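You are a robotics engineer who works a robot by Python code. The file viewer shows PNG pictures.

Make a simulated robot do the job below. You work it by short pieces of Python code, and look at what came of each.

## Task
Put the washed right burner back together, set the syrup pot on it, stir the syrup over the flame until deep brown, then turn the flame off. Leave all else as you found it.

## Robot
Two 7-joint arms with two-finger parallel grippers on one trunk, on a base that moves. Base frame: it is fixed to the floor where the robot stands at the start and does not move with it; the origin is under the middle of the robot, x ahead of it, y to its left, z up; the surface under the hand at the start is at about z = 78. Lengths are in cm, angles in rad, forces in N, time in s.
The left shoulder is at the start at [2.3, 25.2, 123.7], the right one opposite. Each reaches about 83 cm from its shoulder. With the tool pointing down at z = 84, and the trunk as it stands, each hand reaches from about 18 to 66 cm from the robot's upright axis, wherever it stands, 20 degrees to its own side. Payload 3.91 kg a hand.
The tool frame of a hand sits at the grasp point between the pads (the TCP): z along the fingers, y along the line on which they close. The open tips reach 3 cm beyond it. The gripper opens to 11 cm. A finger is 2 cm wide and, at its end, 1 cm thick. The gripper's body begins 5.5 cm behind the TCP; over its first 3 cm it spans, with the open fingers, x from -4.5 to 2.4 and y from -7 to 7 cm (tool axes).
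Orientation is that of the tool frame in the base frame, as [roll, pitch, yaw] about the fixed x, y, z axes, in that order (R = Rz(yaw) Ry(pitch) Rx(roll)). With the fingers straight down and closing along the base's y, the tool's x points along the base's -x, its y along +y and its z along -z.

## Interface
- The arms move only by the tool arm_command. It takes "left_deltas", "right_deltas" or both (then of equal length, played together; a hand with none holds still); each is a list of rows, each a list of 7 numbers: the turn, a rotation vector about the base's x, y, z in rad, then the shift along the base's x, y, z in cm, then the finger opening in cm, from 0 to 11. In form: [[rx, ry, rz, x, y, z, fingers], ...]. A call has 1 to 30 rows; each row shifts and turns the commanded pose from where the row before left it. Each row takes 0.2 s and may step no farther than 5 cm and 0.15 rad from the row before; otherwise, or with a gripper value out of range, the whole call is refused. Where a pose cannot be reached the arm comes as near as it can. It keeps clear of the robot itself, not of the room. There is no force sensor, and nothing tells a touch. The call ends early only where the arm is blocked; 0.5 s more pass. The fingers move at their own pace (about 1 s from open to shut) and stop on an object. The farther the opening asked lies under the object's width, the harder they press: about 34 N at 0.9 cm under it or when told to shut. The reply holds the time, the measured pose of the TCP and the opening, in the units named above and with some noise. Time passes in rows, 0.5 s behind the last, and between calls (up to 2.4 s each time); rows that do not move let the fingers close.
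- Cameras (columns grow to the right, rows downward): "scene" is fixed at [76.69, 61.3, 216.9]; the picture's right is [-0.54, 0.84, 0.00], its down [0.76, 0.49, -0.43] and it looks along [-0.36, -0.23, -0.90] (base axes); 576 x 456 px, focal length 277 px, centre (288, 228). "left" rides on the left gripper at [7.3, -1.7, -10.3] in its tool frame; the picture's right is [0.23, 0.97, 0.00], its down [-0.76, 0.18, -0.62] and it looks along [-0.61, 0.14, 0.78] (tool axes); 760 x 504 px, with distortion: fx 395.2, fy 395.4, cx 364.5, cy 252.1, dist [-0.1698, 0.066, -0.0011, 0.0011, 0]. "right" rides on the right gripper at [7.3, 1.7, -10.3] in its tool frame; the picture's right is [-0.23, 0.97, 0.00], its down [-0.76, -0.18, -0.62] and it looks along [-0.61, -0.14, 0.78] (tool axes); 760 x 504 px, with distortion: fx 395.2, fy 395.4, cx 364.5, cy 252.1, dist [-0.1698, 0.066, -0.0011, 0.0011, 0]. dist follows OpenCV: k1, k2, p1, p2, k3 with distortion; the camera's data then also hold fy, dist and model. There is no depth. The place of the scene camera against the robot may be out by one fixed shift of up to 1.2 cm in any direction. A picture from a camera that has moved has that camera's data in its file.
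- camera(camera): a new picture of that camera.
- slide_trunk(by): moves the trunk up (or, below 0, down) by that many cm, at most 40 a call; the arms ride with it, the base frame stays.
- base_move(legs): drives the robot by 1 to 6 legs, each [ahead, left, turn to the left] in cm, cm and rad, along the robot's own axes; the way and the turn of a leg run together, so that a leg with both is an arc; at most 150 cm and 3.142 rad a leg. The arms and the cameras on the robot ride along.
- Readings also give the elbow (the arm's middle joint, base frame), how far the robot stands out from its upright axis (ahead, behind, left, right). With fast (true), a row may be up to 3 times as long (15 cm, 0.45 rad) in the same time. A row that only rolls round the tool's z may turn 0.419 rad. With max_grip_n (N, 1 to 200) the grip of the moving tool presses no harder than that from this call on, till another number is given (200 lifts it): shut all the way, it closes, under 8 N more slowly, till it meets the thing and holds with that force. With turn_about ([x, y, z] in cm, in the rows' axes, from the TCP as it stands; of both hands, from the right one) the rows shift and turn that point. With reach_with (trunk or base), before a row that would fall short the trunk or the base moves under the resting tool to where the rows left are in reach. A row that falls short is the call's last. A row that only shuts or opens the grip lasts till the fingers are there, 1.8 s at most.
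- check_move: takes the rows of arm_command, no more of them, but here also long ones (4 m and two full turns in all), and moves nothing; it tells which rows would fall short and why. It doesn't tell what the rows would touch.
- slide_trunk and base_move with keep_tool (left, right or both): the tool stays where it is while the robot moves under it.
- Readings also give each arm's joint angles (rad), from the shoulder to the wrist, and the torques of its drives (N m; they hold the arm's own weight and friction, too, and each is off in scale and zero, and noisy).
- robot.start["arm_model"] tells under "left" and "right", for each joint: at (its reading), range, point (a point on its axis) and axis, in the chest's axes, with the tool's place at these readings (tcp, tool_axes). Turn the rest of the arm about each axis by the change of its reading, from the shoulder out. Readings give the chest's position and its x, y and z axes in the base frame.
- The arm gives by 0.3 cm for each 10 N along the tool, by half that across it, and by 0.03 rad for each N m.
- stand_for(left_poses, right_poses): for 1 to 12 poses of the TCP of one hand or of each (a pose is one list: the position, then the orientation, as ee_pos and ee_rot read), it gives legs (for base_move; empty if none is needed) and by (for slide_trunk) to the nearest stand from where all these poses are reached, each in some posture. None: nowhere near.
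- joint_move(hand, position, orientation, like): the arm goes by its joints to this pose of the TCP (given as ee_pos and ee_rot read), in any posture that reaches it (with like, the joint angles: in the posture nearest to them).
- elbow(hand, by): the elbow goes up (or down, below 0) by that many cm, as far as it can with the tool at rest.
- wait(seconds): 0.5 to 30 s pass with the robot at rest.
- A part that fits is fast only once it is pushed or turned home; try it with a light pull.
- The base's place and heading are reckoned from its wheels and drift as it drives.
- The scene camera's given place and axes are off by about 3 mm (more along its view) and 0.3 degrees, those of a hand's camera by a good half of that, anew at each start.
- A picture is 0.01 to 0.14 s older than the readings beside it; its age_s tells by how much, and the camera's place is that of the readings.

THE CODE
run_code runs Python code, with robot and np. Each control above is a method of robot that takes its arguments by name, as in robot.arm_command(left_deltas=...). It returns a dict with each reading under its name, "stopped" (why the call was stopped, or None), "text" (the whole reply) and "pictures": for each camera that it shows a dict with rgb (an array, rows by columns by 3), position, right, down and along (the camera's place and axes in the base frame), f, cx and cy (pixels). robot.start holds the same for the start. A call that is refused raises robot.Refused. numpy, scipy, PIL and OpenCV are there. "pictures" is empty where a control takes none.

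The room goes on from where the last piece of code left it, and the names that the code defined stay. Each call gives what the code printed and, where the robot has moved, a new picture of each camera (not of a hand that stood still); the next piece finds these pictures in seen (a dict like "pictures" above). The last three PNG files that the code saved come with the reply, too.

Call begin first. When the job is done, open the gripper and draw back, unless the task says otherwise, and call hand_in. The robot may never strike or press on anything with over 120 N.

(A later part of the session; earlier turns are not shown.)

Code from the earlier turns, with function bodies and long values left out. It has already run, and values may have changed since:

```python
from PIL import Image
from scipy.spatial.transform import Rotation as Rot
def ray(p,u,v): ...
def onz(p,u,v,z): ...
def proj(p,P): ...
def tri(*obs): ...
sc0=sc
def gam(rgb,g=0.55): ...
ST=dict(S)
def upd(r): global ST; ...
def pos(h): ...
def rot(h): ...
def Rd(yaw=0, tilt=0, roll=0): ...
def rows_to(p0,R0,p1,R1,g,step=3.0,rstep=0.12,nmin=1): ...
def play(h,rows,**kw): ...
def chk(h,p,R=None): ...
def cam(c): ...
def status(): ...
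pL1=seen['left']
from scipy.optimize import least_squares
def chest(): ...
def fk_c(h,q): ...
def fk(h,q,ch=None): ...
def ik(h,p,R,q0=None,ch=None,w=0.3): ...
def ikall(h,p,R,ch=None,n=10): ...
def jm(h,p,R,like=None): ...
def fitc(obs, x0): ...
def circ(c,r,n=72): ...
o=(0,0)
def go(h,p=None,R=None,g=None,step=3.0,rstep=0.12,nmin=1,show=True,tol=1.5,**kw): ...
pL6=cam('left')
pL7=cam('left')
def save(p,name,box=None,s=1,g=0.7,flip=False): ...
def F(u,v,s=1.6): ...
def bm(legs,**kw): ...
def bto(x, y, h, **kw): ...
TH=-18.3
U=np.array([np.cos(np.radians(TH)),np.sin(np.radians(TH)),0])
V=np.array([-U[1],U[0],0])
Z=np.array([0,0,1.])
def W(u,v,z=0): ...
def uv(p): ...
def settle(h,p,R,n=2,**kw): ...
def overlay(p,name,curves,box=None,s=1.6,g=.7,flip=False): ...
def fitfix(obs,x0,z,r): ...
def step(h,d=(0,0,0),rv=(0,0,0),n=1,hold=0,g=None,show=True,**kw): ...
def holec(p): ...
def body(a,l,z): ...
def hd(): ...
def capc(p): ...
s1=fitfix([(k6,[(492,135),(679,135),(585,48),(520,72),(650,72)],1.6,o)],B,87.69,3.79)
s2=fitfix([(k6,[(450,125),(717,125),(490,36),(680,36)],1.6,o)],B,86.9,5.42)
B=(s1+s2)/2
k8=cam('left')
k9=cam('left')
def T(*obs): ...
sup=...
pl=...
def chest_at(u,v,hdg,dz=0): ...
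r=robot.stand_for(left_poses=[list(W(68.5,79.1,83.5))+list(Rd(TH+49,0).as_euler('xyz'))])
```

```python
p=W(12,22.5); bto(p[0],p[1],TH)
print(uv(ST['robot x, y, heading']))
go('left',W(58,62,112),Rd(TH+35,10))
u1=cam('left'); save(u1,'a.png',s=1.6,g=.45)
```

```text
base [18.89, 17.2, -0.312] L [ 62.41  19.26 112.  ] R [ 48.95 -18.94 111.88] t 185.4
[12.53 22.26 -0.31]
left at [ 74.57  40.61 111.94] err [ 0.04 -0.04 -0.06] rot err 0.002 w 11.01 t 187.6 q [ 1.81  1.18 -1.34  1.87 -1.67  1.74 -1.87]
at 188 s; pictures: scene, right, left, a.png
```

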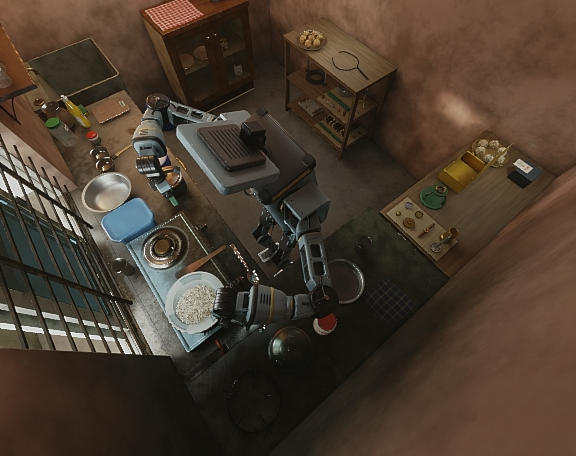

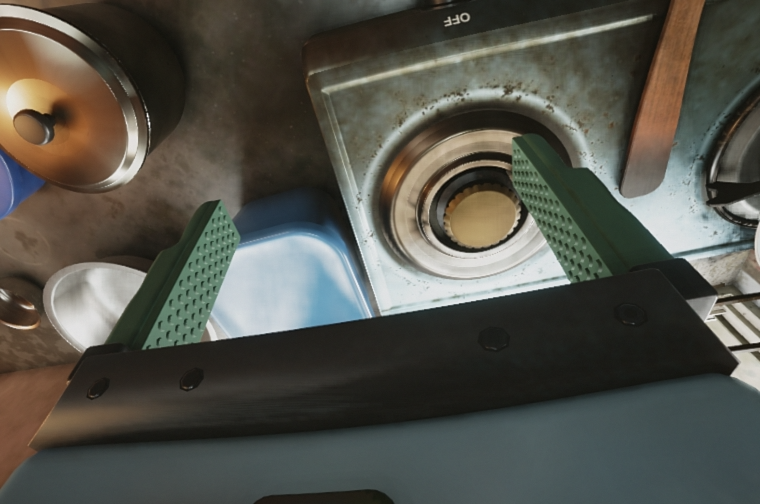

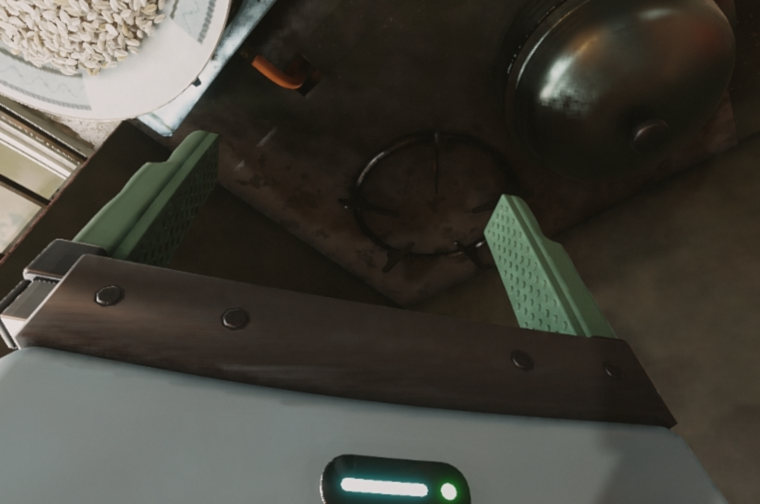

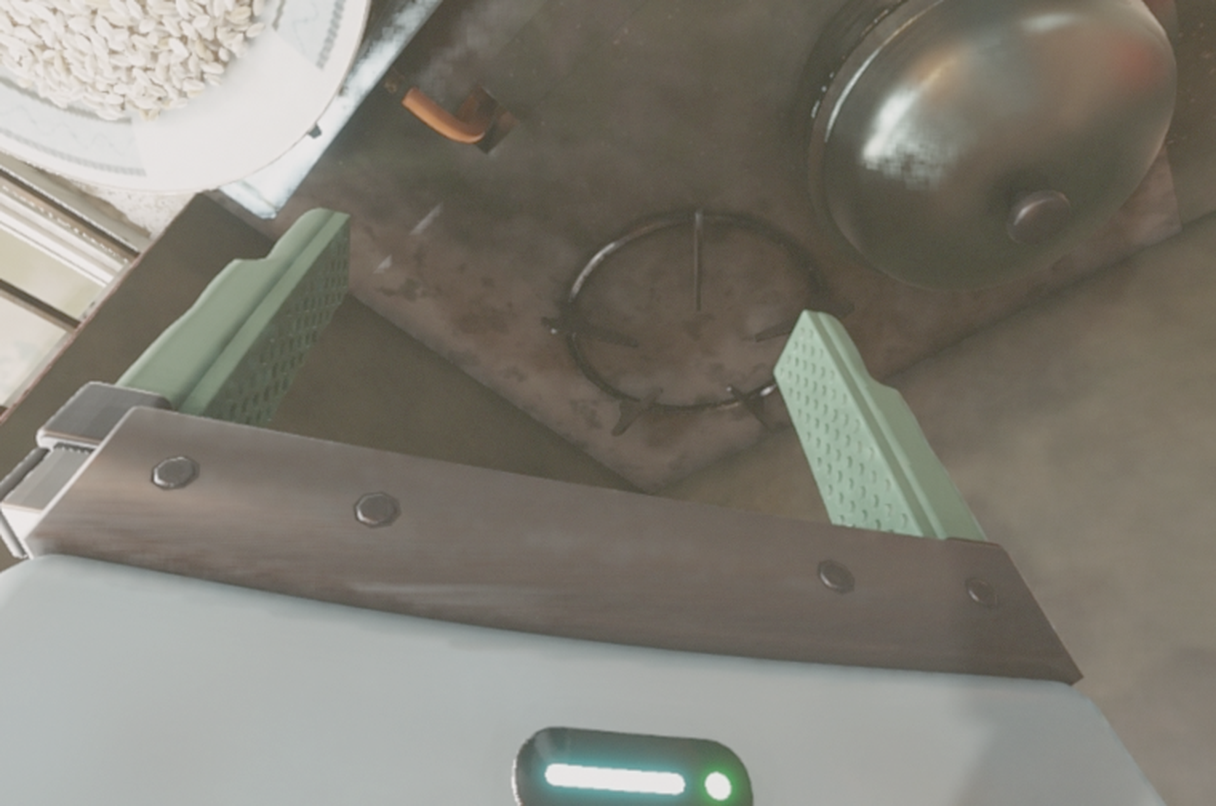

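```python
p=W(15.5,25); bto(p[0],p[1],hd())
print(uv(ST['robot x, y, heading']))
go('left',W(70,76,102),Rd(TH+49,0))
u2=cam('left'); save(u2,'a.png',s=1.6,g=.45)
go('left',W(73,72,93),Rd(TH+75,5))
u3=cam('left'); save(u3,'b.png',s=1.6,g=.45)
```

```text
base [22.35, 18.29, -0.314] L [ 78.14  42.19 111.99] R [ 52.35 -17.4  111.82] t 189.1
[15.48 24.38 -0.31]
left at [ 90.2   50.24 101.91] err [-0.12  0.06 -0.09] rot err 0.007 w 11.01 t 190.8 q [ 1.67  0.96 -1.38  1.06 -1.67  1.59 -2.21]
left at [91.91 45.44 93.03] err [-0.01  0.    0.03] rot err 0.008 w 11.01 t 192.0 q [ 1.54  0.81 -1.42  0.97 -1.79  1.41 -1.66]
at 192 s; pictures: scene, right, left, a.png, b.png
```

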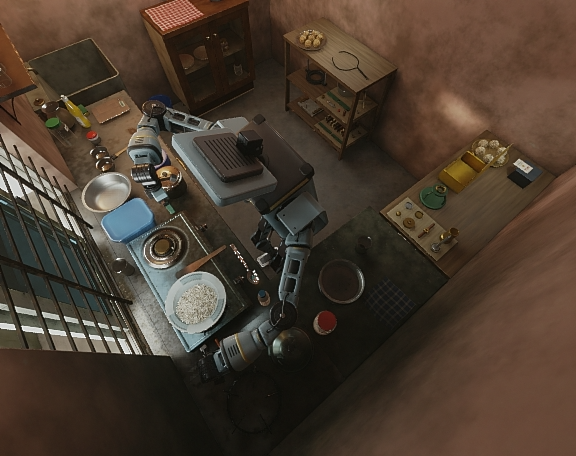

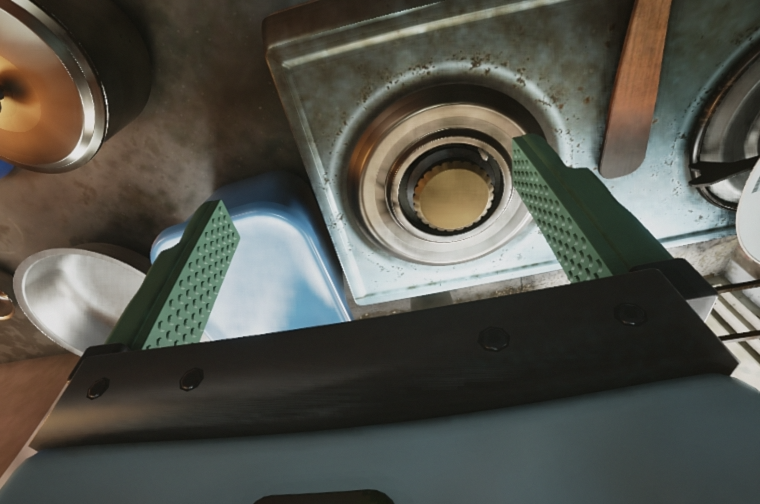

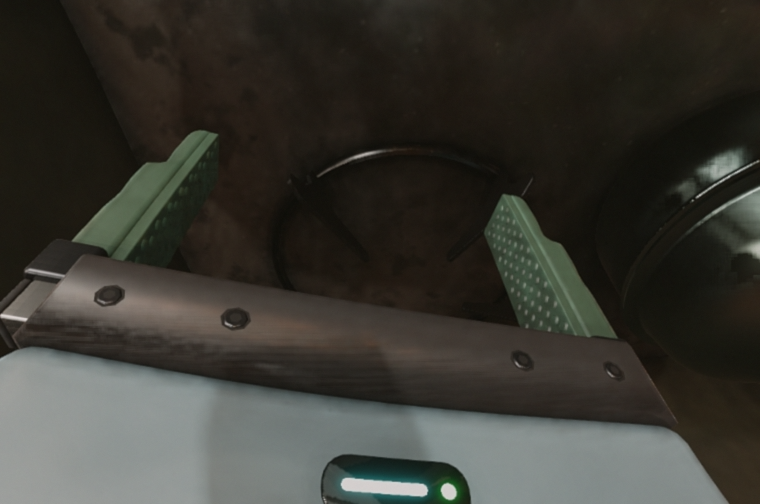

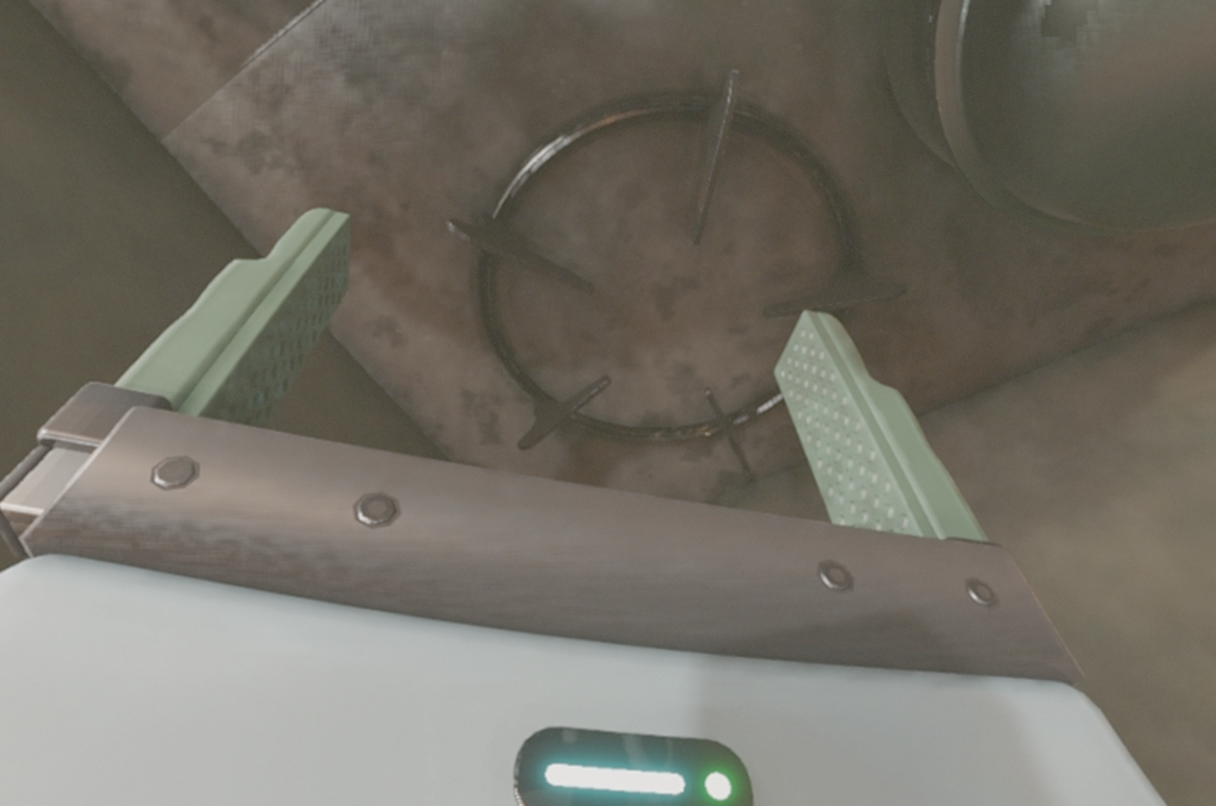

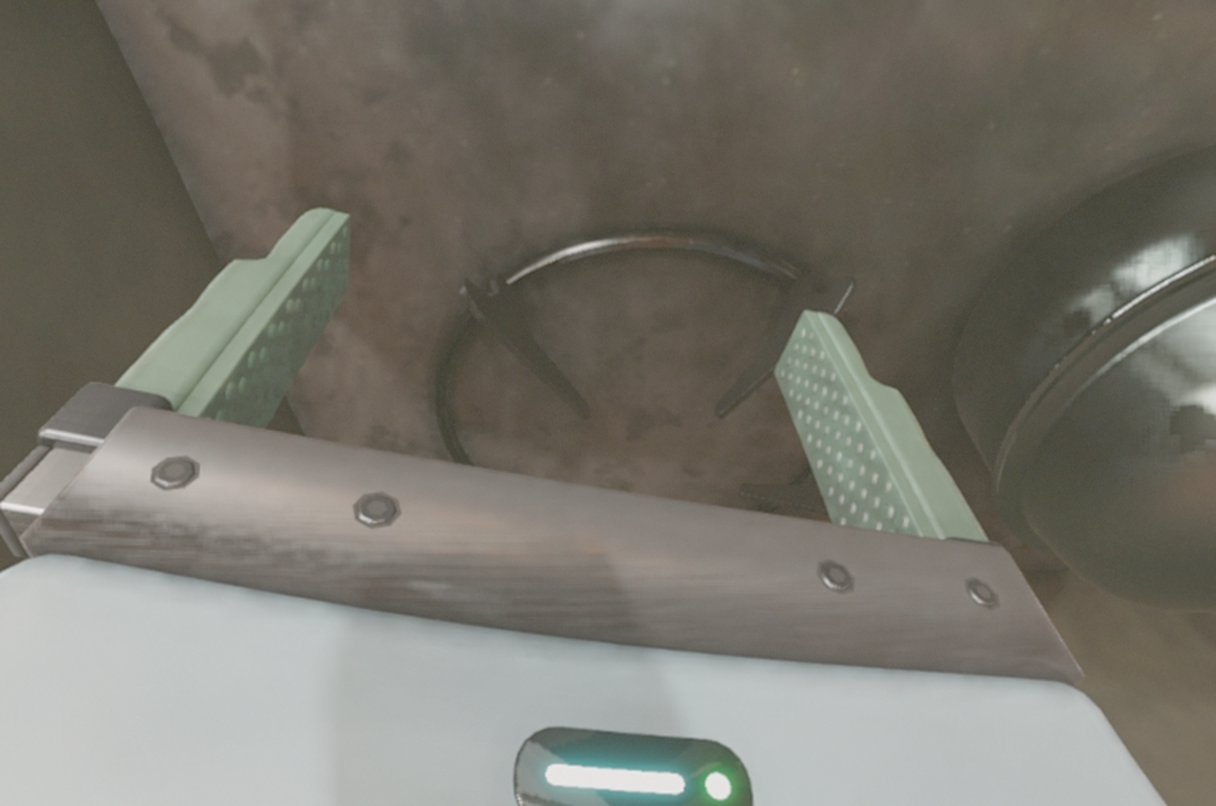

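```python
def suppts(x,kind,i):
    cx,cy,a0,ri,zi,ro,zo=x[:7]; a=a0+i*2*np.pi/5
    r,z=(ri,zi) if kind=='i' else (ro,zo)
    return np.array([cx+r*np.cos(a),cy+r*np.sin(a),z])
obsS=[(u2,'i',0,697,243),(u2,'o',0,735,70),(u2,'i',1,593,291),(u2,'o',1,448,226),(u2,'i',2,608,379),(u2,'o',2,521,446),(u2,'i',3,708,391),(u2,'o',3,750,475),(u2,'i',4,766,314),(u2,'o',4,905,292),
      (u3,'i',0,717,416),(u3,'o',0,854,281),(u3,'i',1,587,416),(u3,'o',1,462,288),(u3,'i',4,742,494)]
def f(x): return np.concatenate([proj(p,suppts(x,k,i))[0]-(np.array([u,v])+.5)/1.6+.5 for p,k,i,u,v in obsS])
s=least_squares(f,[97,58,np.radians(210),4.5,82,13,82]); SUP=s.x; print(SUP,np.degrees(SUP[2]),s.fun)
ring=fitc([(u2,[(484,280),(680,103),(849,260),(660,434),(540,160),(790,145),(515,370)],1.6,o),(u3,[(444,390),(650,243),(530,269),(770,267)],1.6,o)],[97,58,79,11])
def enh(p,name,box,s,flip=False):
    a=p['rgb'][box[1]:box[3],box[0]:box[2]].astype(float); lo,hi=np.percentile(a,0.3),np.percentile(a,97)
    im=Image.fromarray((np.clip((a-lo)/(hi-lo),0,1)**0.8*255).astype(np.uint8)); im=im.resize((int(im.width*s),int(im.height*s)),Image.BICUBIC)
    (im.rotate(180) if flip else im).save(name)
enh(u2,'a.png',(270,30,490,280),4.5); enh(pL6,'b.png',(260,105,430,235),7,True)
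```

```text
[94.57 61.81  3.77  5.16 81.84 13.52 81.24] 215.7386474406646 [-0.53 -0.05  0.05  1.93 -0.31  0.36  0.13 -0.39  1.01  1.08 -0.73  1.91 -0.07  0.34 -0.3  -2.52 -0.21 -0.13  0.85 -2.43  0.83 -0.43  1.07  1.86
 -0.11 -0.06 -0.61 -1.45 -1.1  -0.37]
circle [94.48 61.67 78.39 11.08] rms 0.081
at 192 s; pictures: a.png, b.png
```

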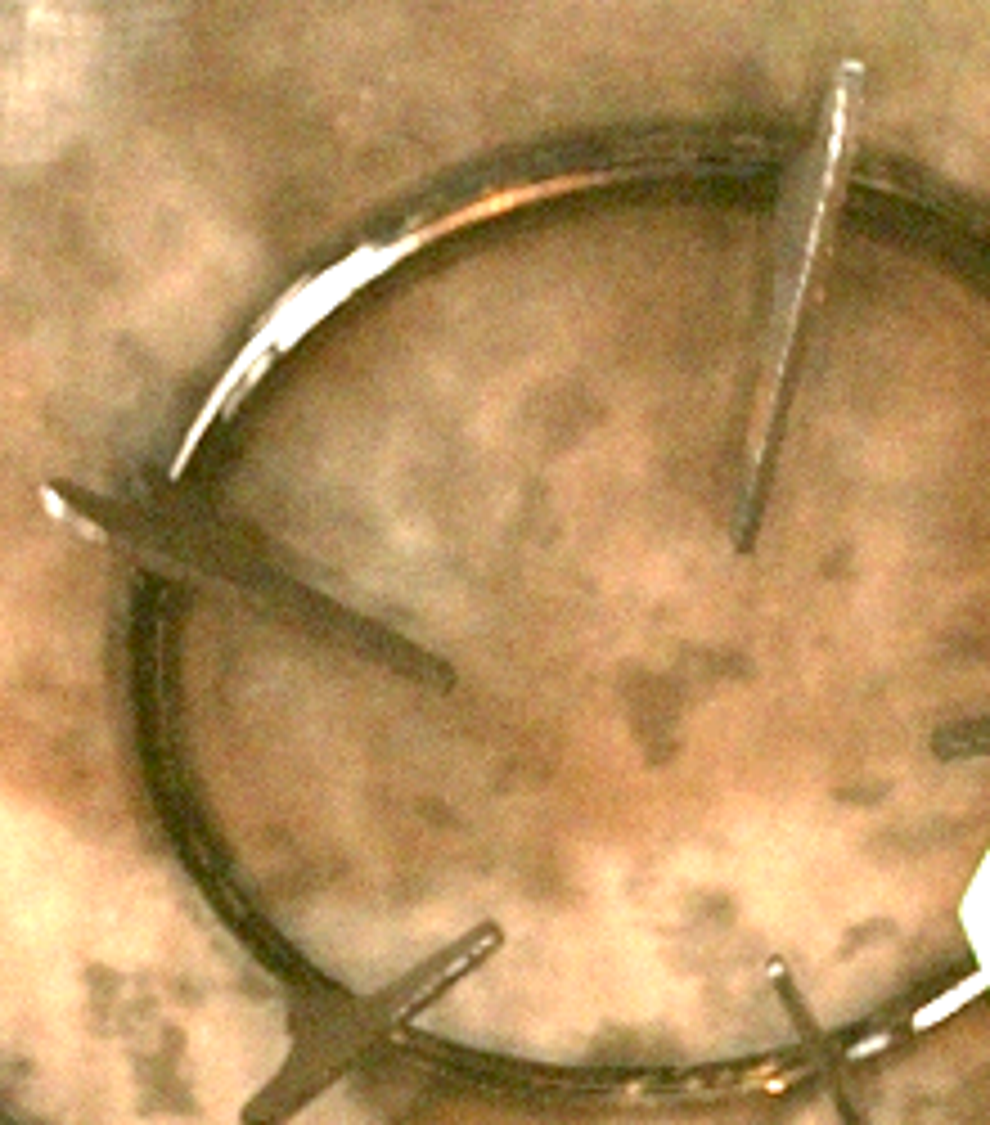

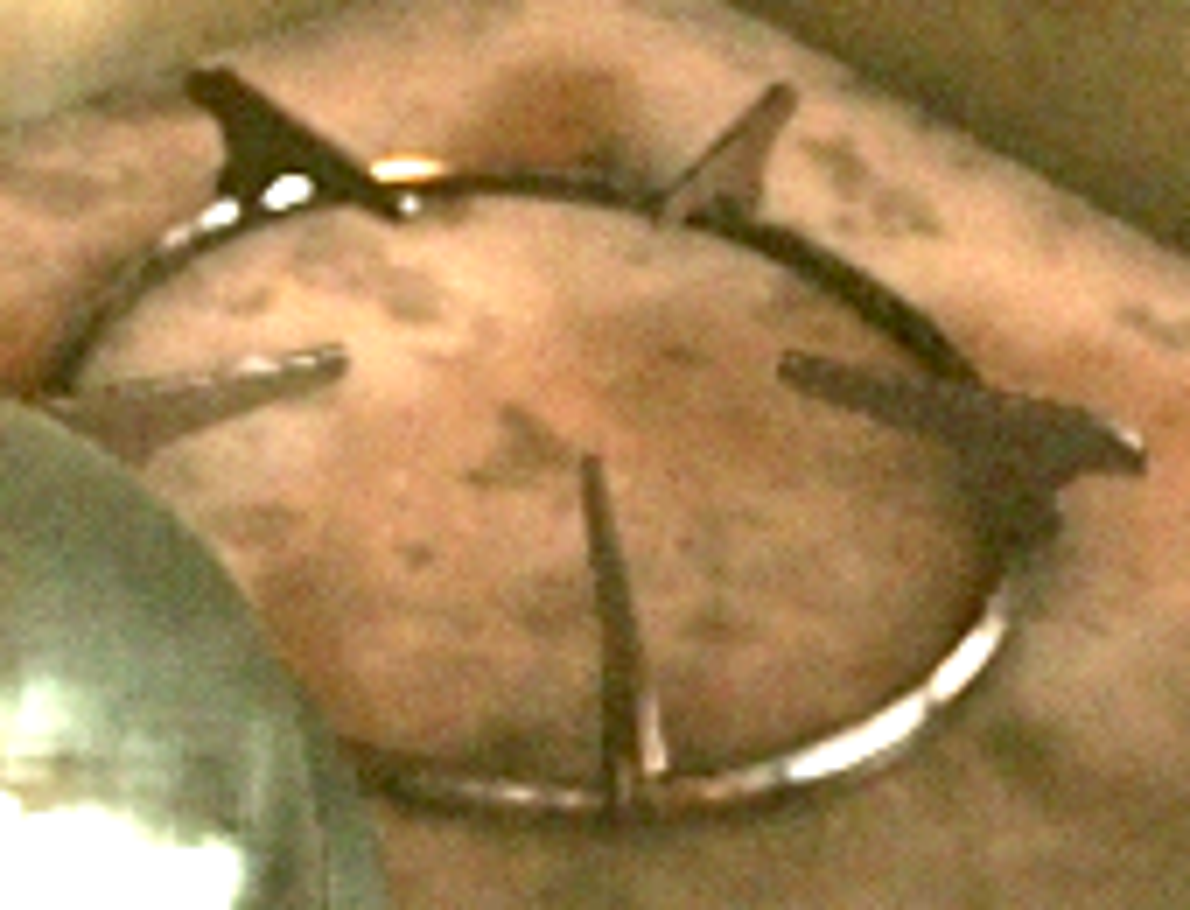

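```python
SC=np.array([94.54,61.76,0]); aS=np.degrees(SUP[2]); er=np.array([np.cos(SUP[2]),np.sin(SUP[2]),0])
G=SC+7.2*er; RS=Rd(aS-180,0)
print(ik('left',G+Z*82.8,RS))
go('left',G+Z*93,RS,g=4,step=2)
go('left',G+Z*87,RS,step=2)
u4=cam('left')
def supcurves(x,dz=0):
    c=[np.linspace(suppts(x,'i',i),suppts(x,'o',i),8)+Z*dz for i in range(5)]
    return c+[circ([x[0],x[1],78.4+dz],11.08)]
overlay(u4,'a.png',supcurves(SUP),g=.45)
```

```text
(array([ 1.35,  0.9 , -1.45,  0.73, -1.58,  1.19, -2.39]), np.float64(0.003034313520581838), np.float64(0.6154337839693591))
left at [88.84 57.54 93.03] err [ 0.14 -0.01  0.03] rot err 0.006 w 5.77 t 193.8 q [ 1.48  1.04 -1.38  0.97 -1.66  1.4  -2.28]
left at [88.65 57.62 86.93] err [-0.05  0.07 -0.07] rot err 0.007 w 4.02 t 195.1 q [ 1.38  0.98 -1.38  0.87 -1.64  1.28 -2.33]
at 195 s; pictures: scene, left, a.png
```

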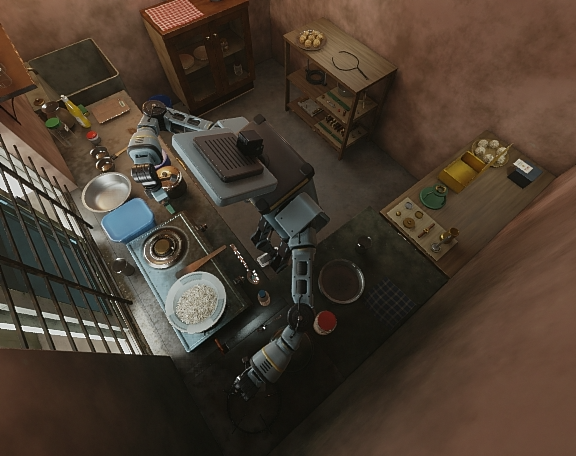

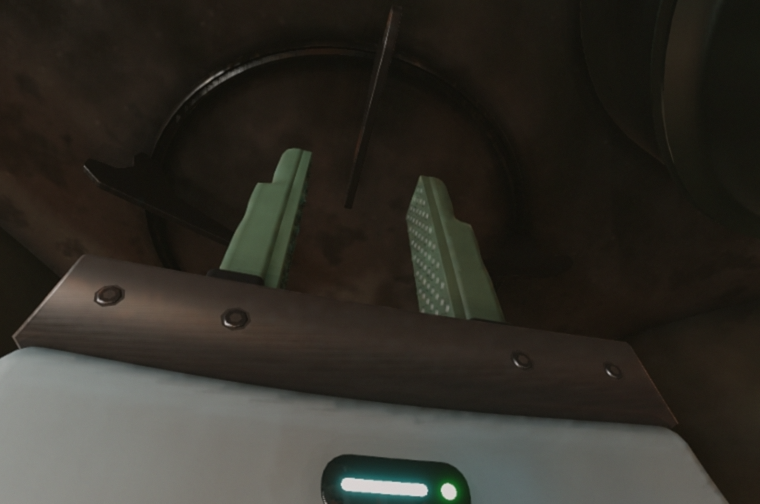

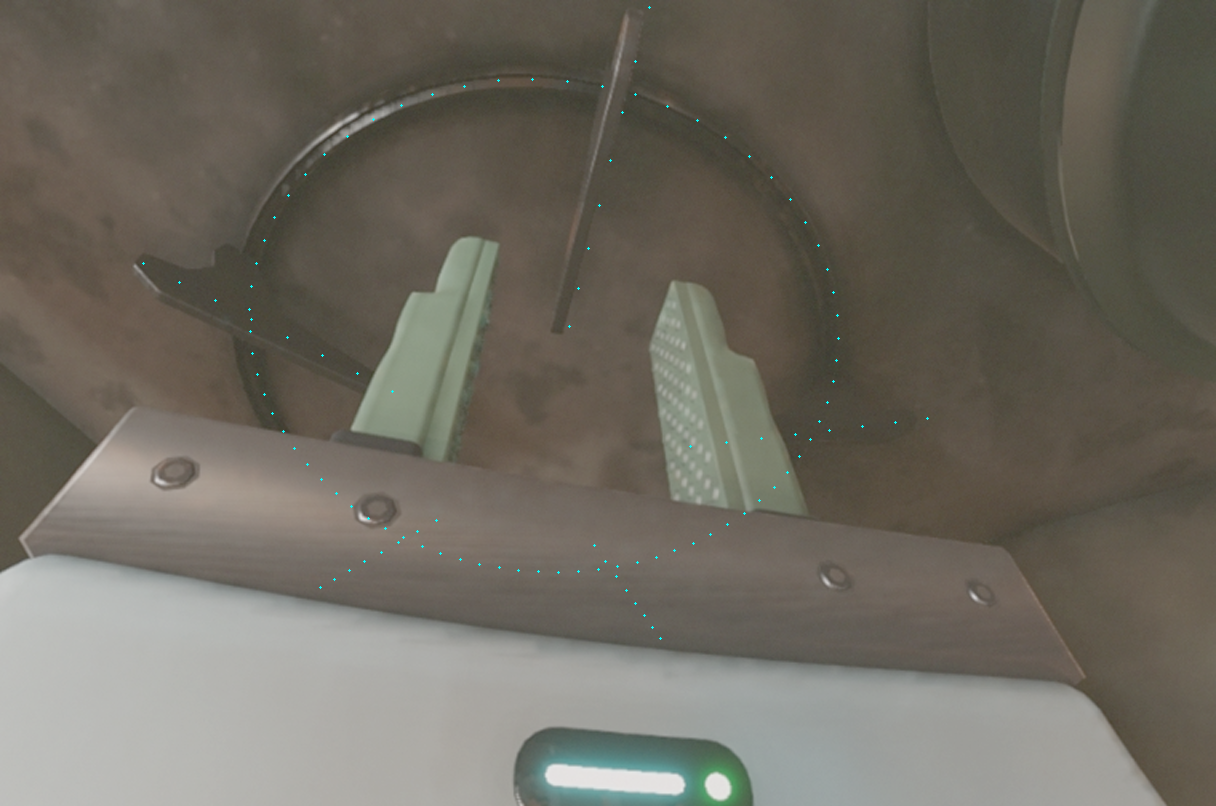

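```python
et=np.array([-er[1],er[0],0])  # toward the hand's right
print(onz(u4,558/1.6,331/1.6,81.9)-suppts(SUP,'i',0), et)
G=G+0.25*et
step('left',G+Z*82.75-pos('left'),n=5,hold=1)
step('left',g=0,hold=2,max_grip_n=200)
u5=cam('left'); save(u5,'a.png',s=1.4,g=.45)
step('left',Z*2,n=5,hold=2)
u6=cam('left'); save(u6,'b.png',s=1.4,g=.45)
```

```text
[ 0.32 -0.08  0.06] [ 0.58 -0.81  0.  ]
left [88.95 57.29 82.77] w 4.02 tq [16.3   7.44  4.98 -0.37 -0.14  0.04 -0.01] t 196.5
left [88.96 57.31 82.81] w 0.36 tq [16.41  5.94  4.96  0.1   0.14  0.06 -0.04] t 197.7
left [88.86 57.22 84.79] w 0.36 tq [17.53  8.55  6.04 -0.14 -0.37  0.    0.  ] t 199.4
at 199 s; pictures: scene, left, a.png, b.png
```

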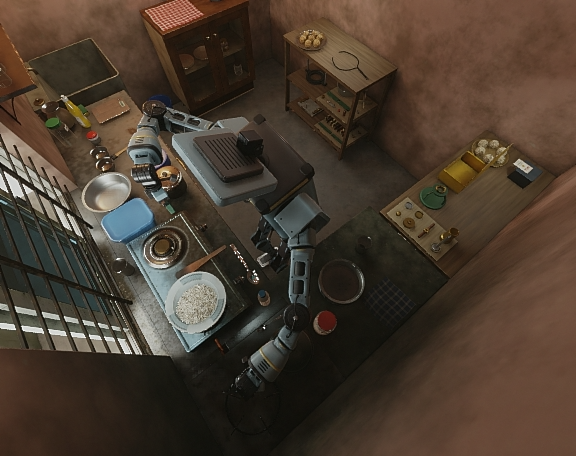

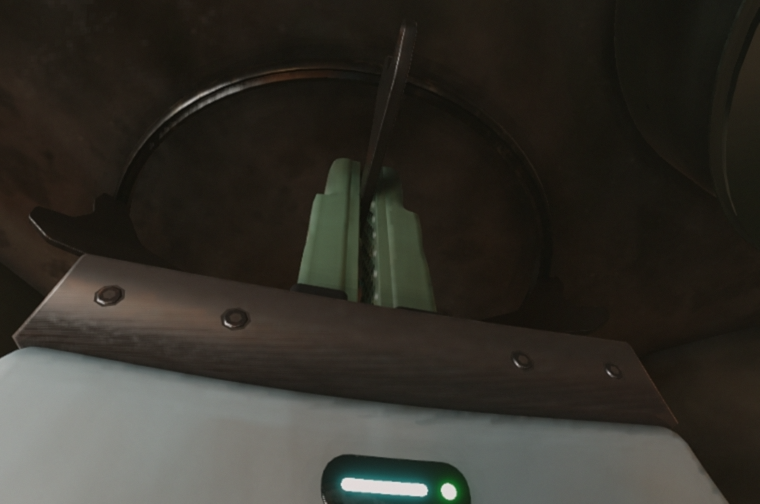

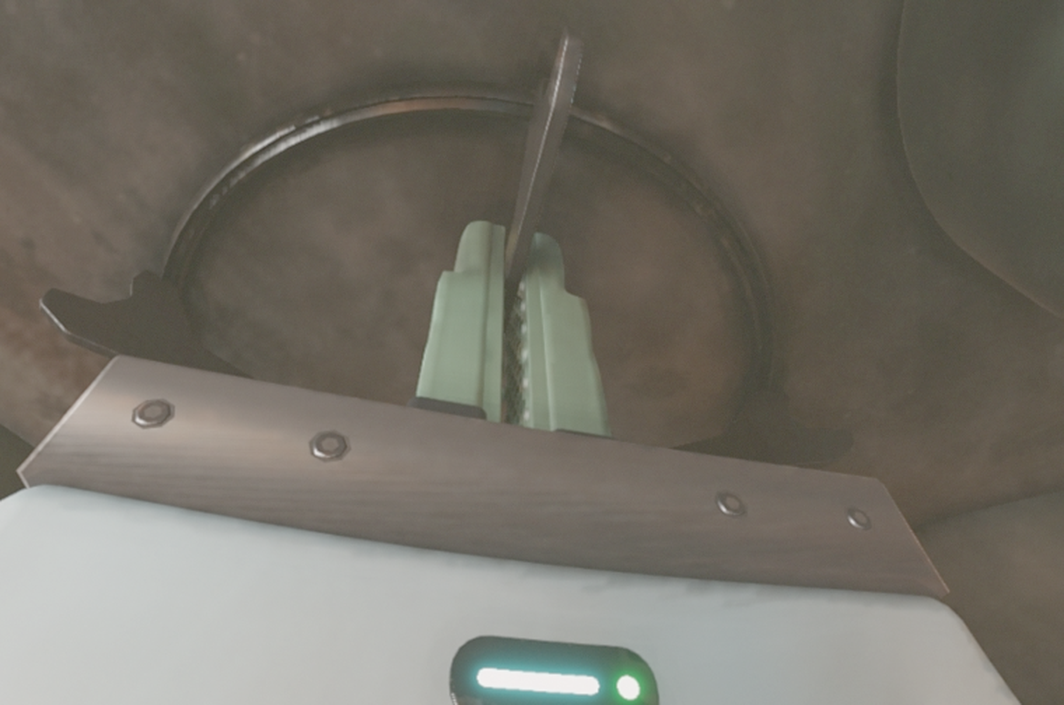

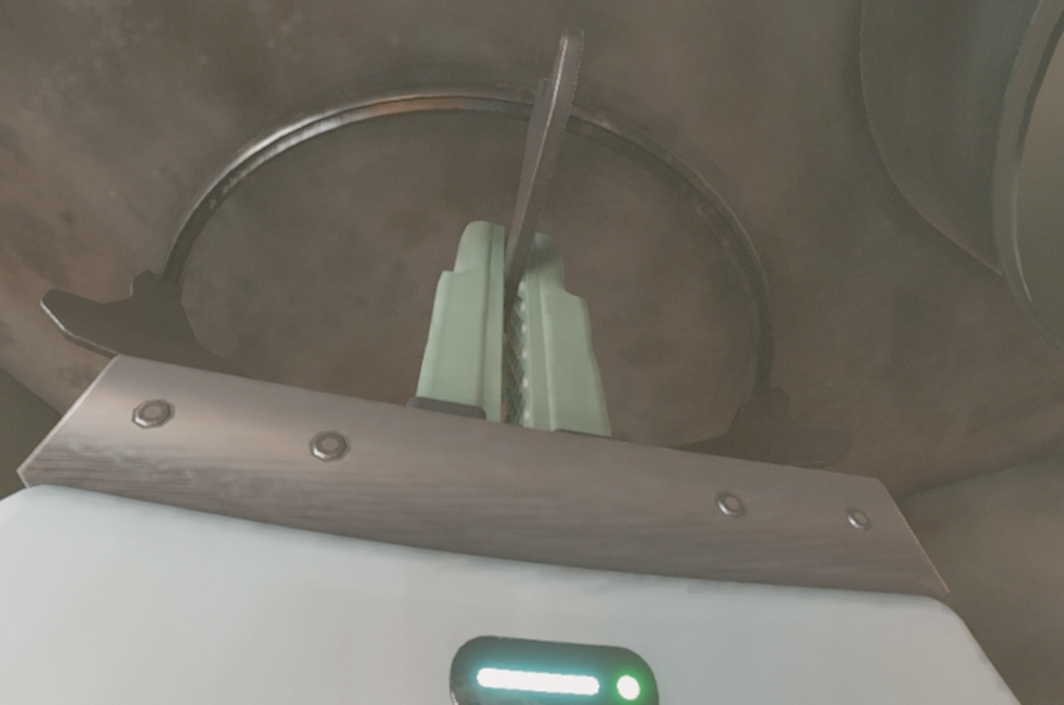

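```python
go('left',pos('left')*[1,1,0]-1.0*V+Z*106,step=1.5)
go('left',body(43,24,108),Rd(hd(),0),step=1.5,rstep=0.06)
u7=cam('left'); save(u7,'a.png',s=1.4,g=.6)
p=W(11,-10); bto(p[0],p[1],hd())
```

```text
left at [ 88.46  56.32 106.07] err [-0.09  0.05  0.07] rot err 0.002 w 0.36 t 202.7 q [ 1.7   1.09 -1.34  1.1  -1.68  1.67 -2.2 ]
left at [ 70.9   27.79 107.82] err [ 0.23 -0.05 -0.18] rot err 0.005 w 0.36 t 207.7 q [ 1.73  0.88 -1.35  1.96 -1.56  1.73 -2.07]
base [7.24, -12.39, -0.313] L [ 55.97  -2.76 107.65] R [ 37.73 -48.23 111.89] t 211.3
at 211 s; pictures: scene, right, left, a.png
```

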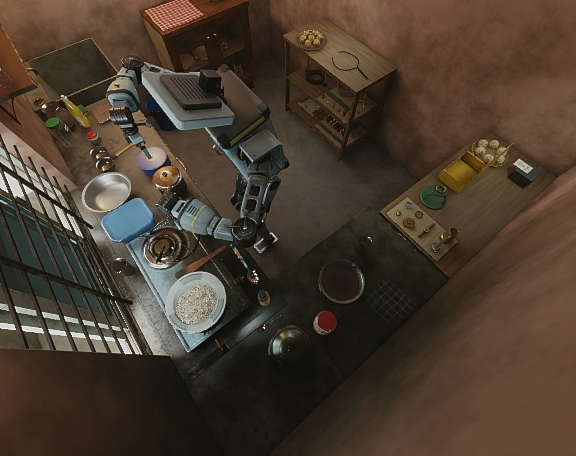

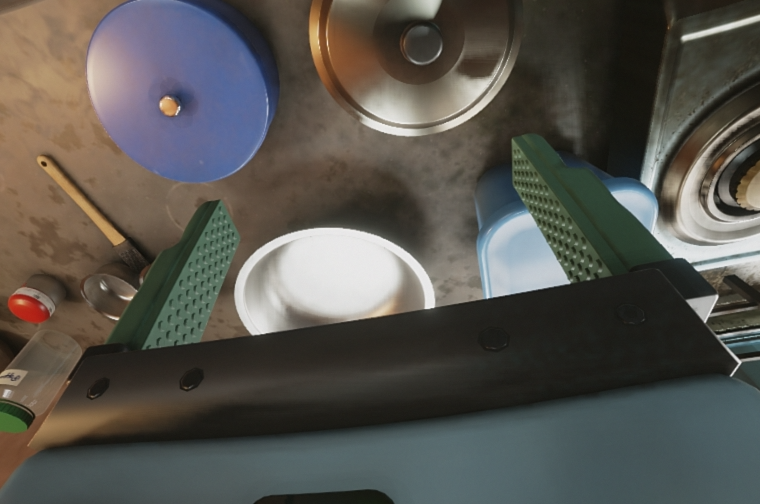

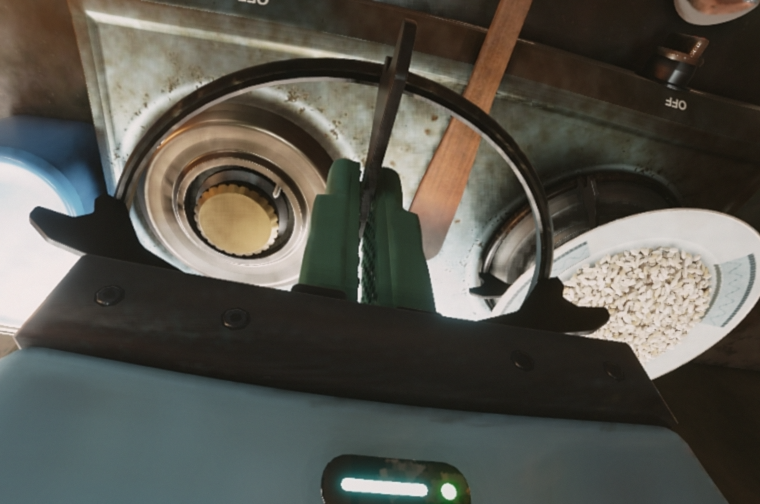

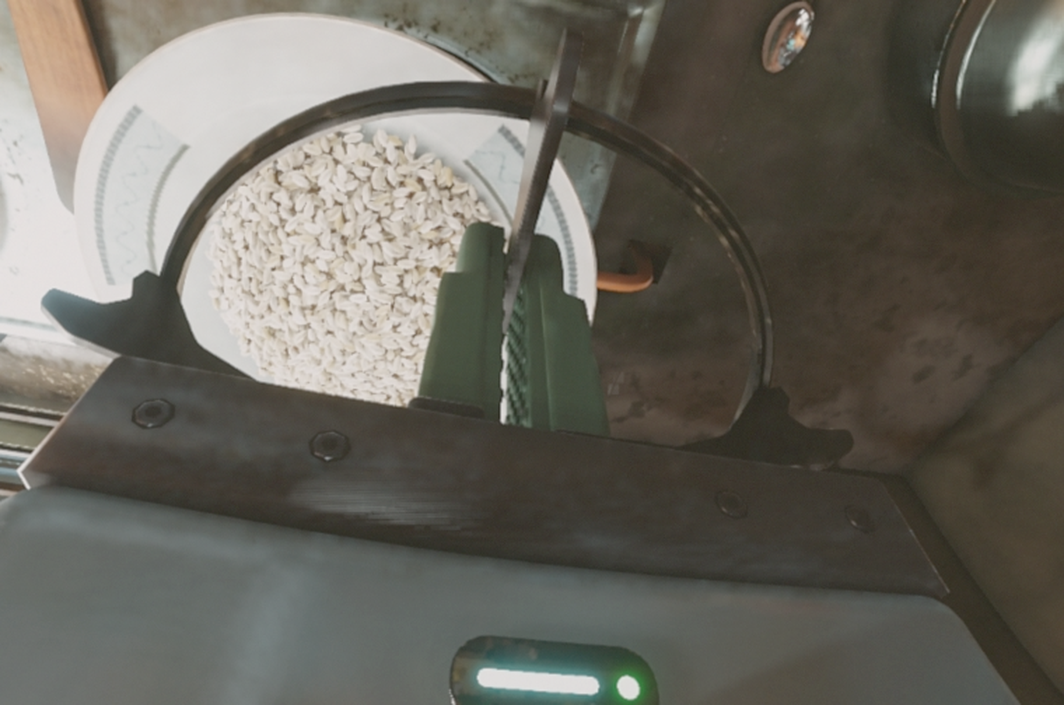

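```python
c=onz(seen['left'],235,221,88.6); print(c)
B=np.r_[c[:2],0]
go('left',B-7.2*U+Z*99,Rd(TH,0),step=1.5,rstep=0.06)
u8=cam('left'); overlay(u8,'a.png',[circ(B+Z*87.69,4.03),circ(B+Z*86.9,5.42),circ(pos('left')+7.2*U-4.35*Z,11.08)])
```

```text
[ 67.45 -15.71  88.6 ]
left at [ 60.63 -13.58  99.14] err [ 0.01 -0.13  0.14] rot err 0.005 w 0.36 t 213.8 q [ 1.62  0.54 -1.44  1.57 -1.74  1.6  -2.13]
at 214 s; pictures: scene, left, a.png
```

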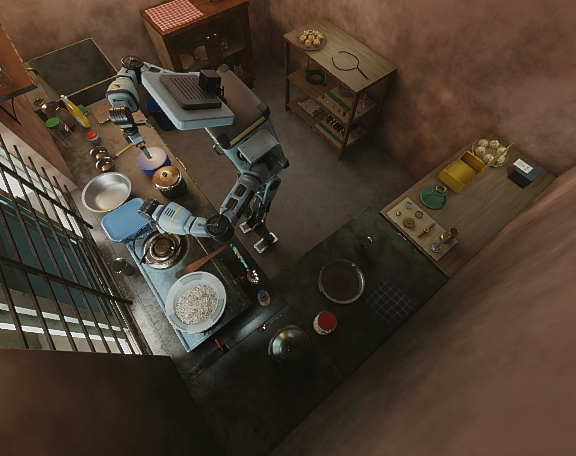

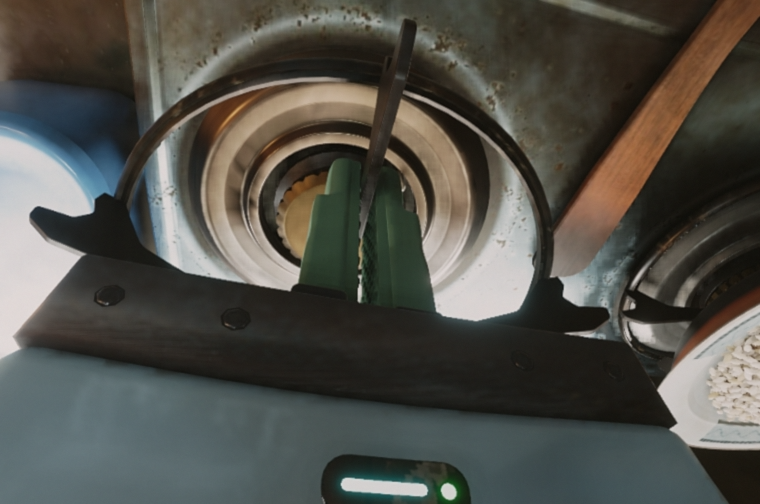

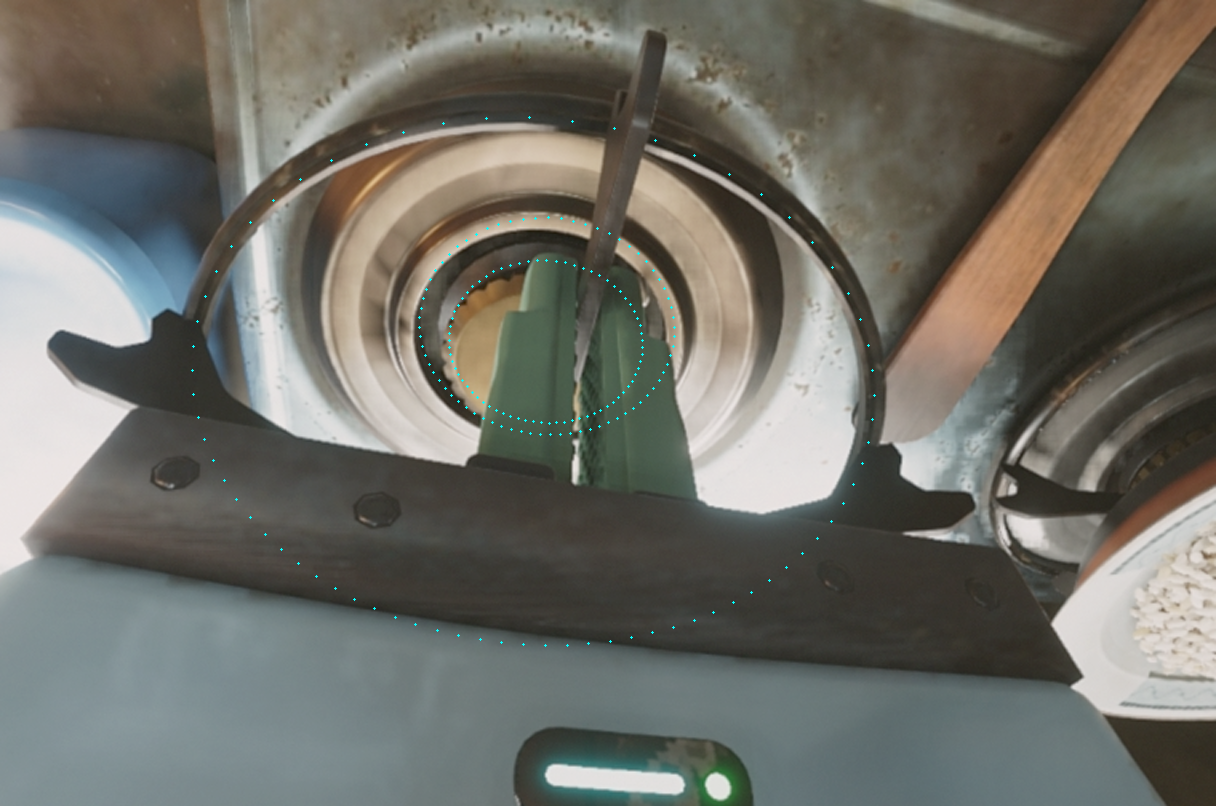

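```python
def ringc(p):
    z=p['position'][2]-10.3-4.35
    return fitfix([(p,[(198,305),(245,222),(330,152),(430,116),(520,108),(690,152),(790,215),(855,305),(875,400)],1.6,o)],pos('left')+7.2*U,z,11.08)
rc=ringc(u8)
h1=fitfix([(u8,[(416,340),(545,230),(445,270),(450,410),(672,335)],1.6,o)],B,86.95,5.42)
h2=fitfix([(u8,[(322,320),(540,133),(385,195),(756,330),(700,200),(360,430),(715,450)],1.6,o)],B,87.2,9.05)
B=(h1+h2)/2; d=B-rc; print(d)
step('left',d+Z*(92.8-pos('left')[2]),n=6,hold=1)
u9=cam('left'); overlay(u9,'a.png',[circ(B+Z*87.2,9.05),circ(B+Z*86.95,5.42),circ(B+Z*86,10.64)])
```

```text
centre [ 67.31 -15.87] res [-0.07 -0.06  0.03  0.07  0.08 -0.06 -0.02 -0.03 -0.01]
centre [ 68.01 -15.93] res [ 0.06  0.1  -0.04  0.15  0.15]
centre [ 68.21 -16.06] res [0.35 0.4  0.07 0.18 0.29 0.76 0.83]
[ 0.8  -0.13  0.  ]
left [ 61.35 -13.56  92.63] w 0.36 tq [20.07  0.56  9.07  1.53 -0.3  -0.09 -0.03] t 215.4
at 215 s; pictures: scene, left, a.png
```

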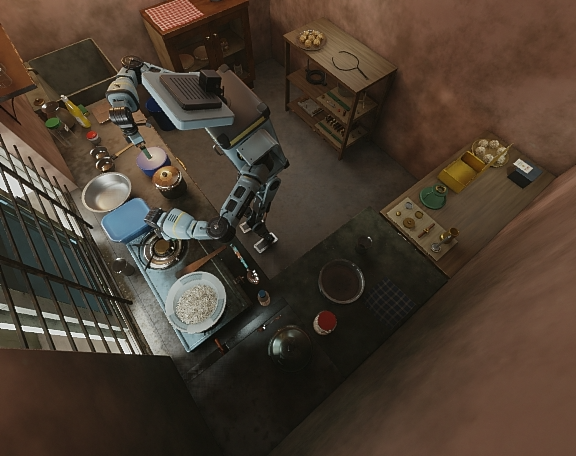

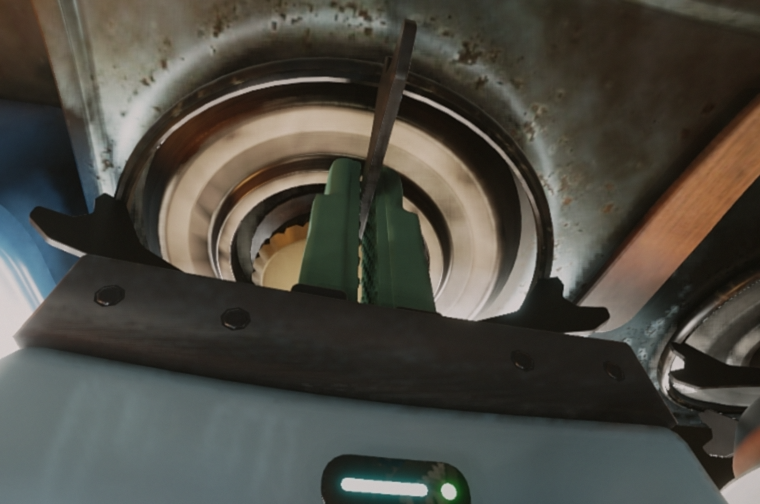

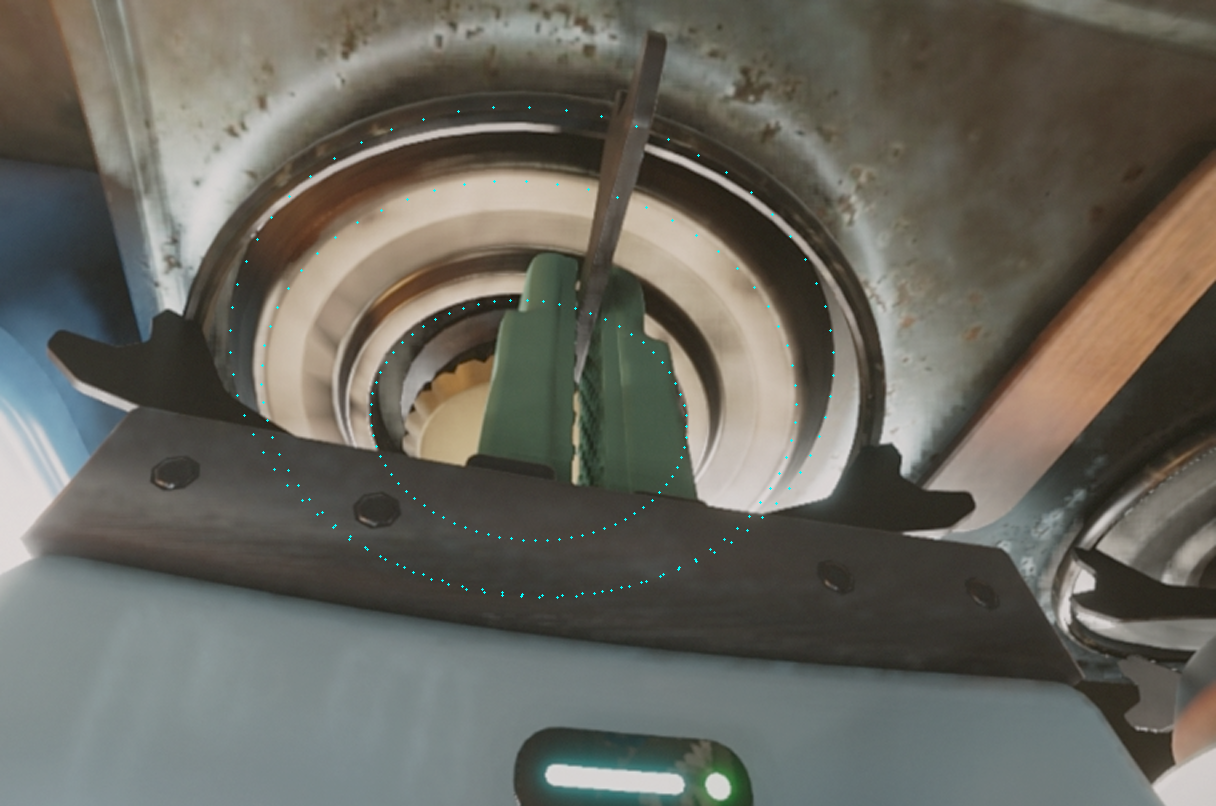

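```python
rc=ringc(u9); d=B-0.1*U-rc; print(d)
step('left',d+Z*(-1.2),n=3,hold=1)
for i in range(5): step('left',Z*(-0.2),hold=1)
```

```text
centre [ 68.12 -15.86] res [-0.08 -0.06  0.04  0.08  0.08 -0.06 -0.02 -0.04 -0.02]
[-0.11 -0.11  0.  ]
left [ 61.24 -13.77  91.71] w 0.36 tq [20.66  1.35  9.05  1.61 -0.36 -0.07 -0.01] t 216.3
left [ 61.13 -13.69  91.3 ] w 0.36 tq [20.1   1.11  8.91  1.75 -0.31 -0.06 -0.01] t 216.9
left [ 61.19 -13.86  91.25] w 0.36 tq [19.92  1.53  8.79  1.69 -0.36 -0.06  0.03] t 217.4
left [ 61.18 -13.71  90.88] w 0.36 tq [19.92  0.6   8.87  1.26 -0.37 -0.1  -0.01] t 217.9
left [ 61.19 -13.71  90.85] w 0.36 tq [17.6   0.41  7.43  1.33 -0.23  0.    0.01] t 218.4
left [ 61.19 -13.71  90.85] w 0.36 tq [15.72  0.44  6.01  1.35 -0.24 -0.17  0.05] t 218.9
at 219 s; pictures: scene, left
```

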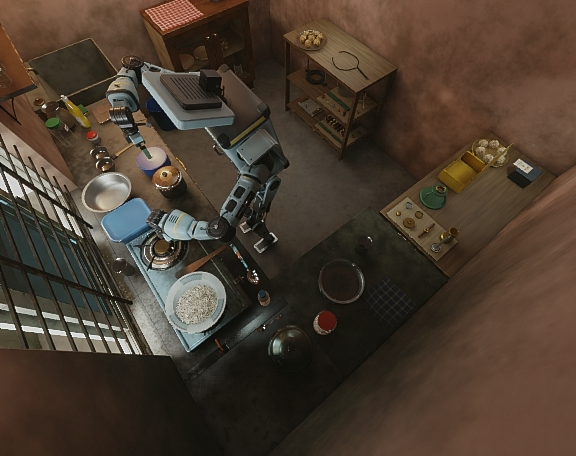

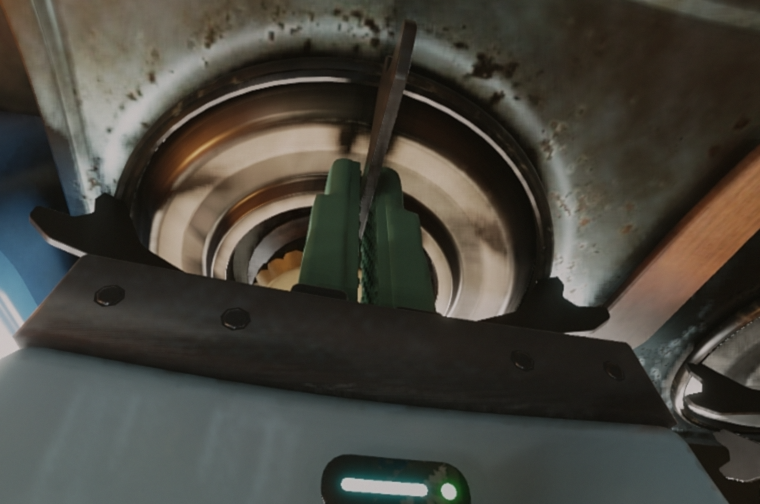

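```python
step('left',Z*0.2)
step('left',g=3,hold=2)
step('left',Z*5,n=4,hold=1)
go('left',B-5*U+Z*105,Rd(TH,-14),g=11)
v1=cam('left'); save(v1,'a.png',s=1.6)
go('left',B-19*U+Z*97,Rd(TH,3))
v2=cam('left'); save(v2,'b.png',s=1.6,flip=True)
```

```text
left [ 61.19 -13.71  90.85] w 0.36 tq [16.37 -0.29  6.46  2.02  0.22 -0.12  0.06] t 219.3
left [ 61.09 -13.86  90.68] w 2.96 tq [18.69  1.3   7.87  1.05 -0.11  0.13 -0.04] t 220.5
left [ 61.08 -13.7   95.74] w 2.96 tq [18.95  0.5   8.34  0.62 -0.01  0.2  -0.09] t 221.7
left at [ 63.41 -14.74 105.03] err [ 0.05 -0.31  0.03] rot err 0.012 w 11.02 t 223.0 q [ 1.74  0.36 -1.43  1.14 -1.49  1.82 -2.35]
left at [50.11 -9.74 96.94] err [ 0.04  0.29 -0.06] rot err 0.008 w 11.02 t 224.7 q [ 1.56  0.71 -1.52  2.06 -1.85  1.56 -1.81]
at 225 s; pictures: scene, left, a.png, b.png
```

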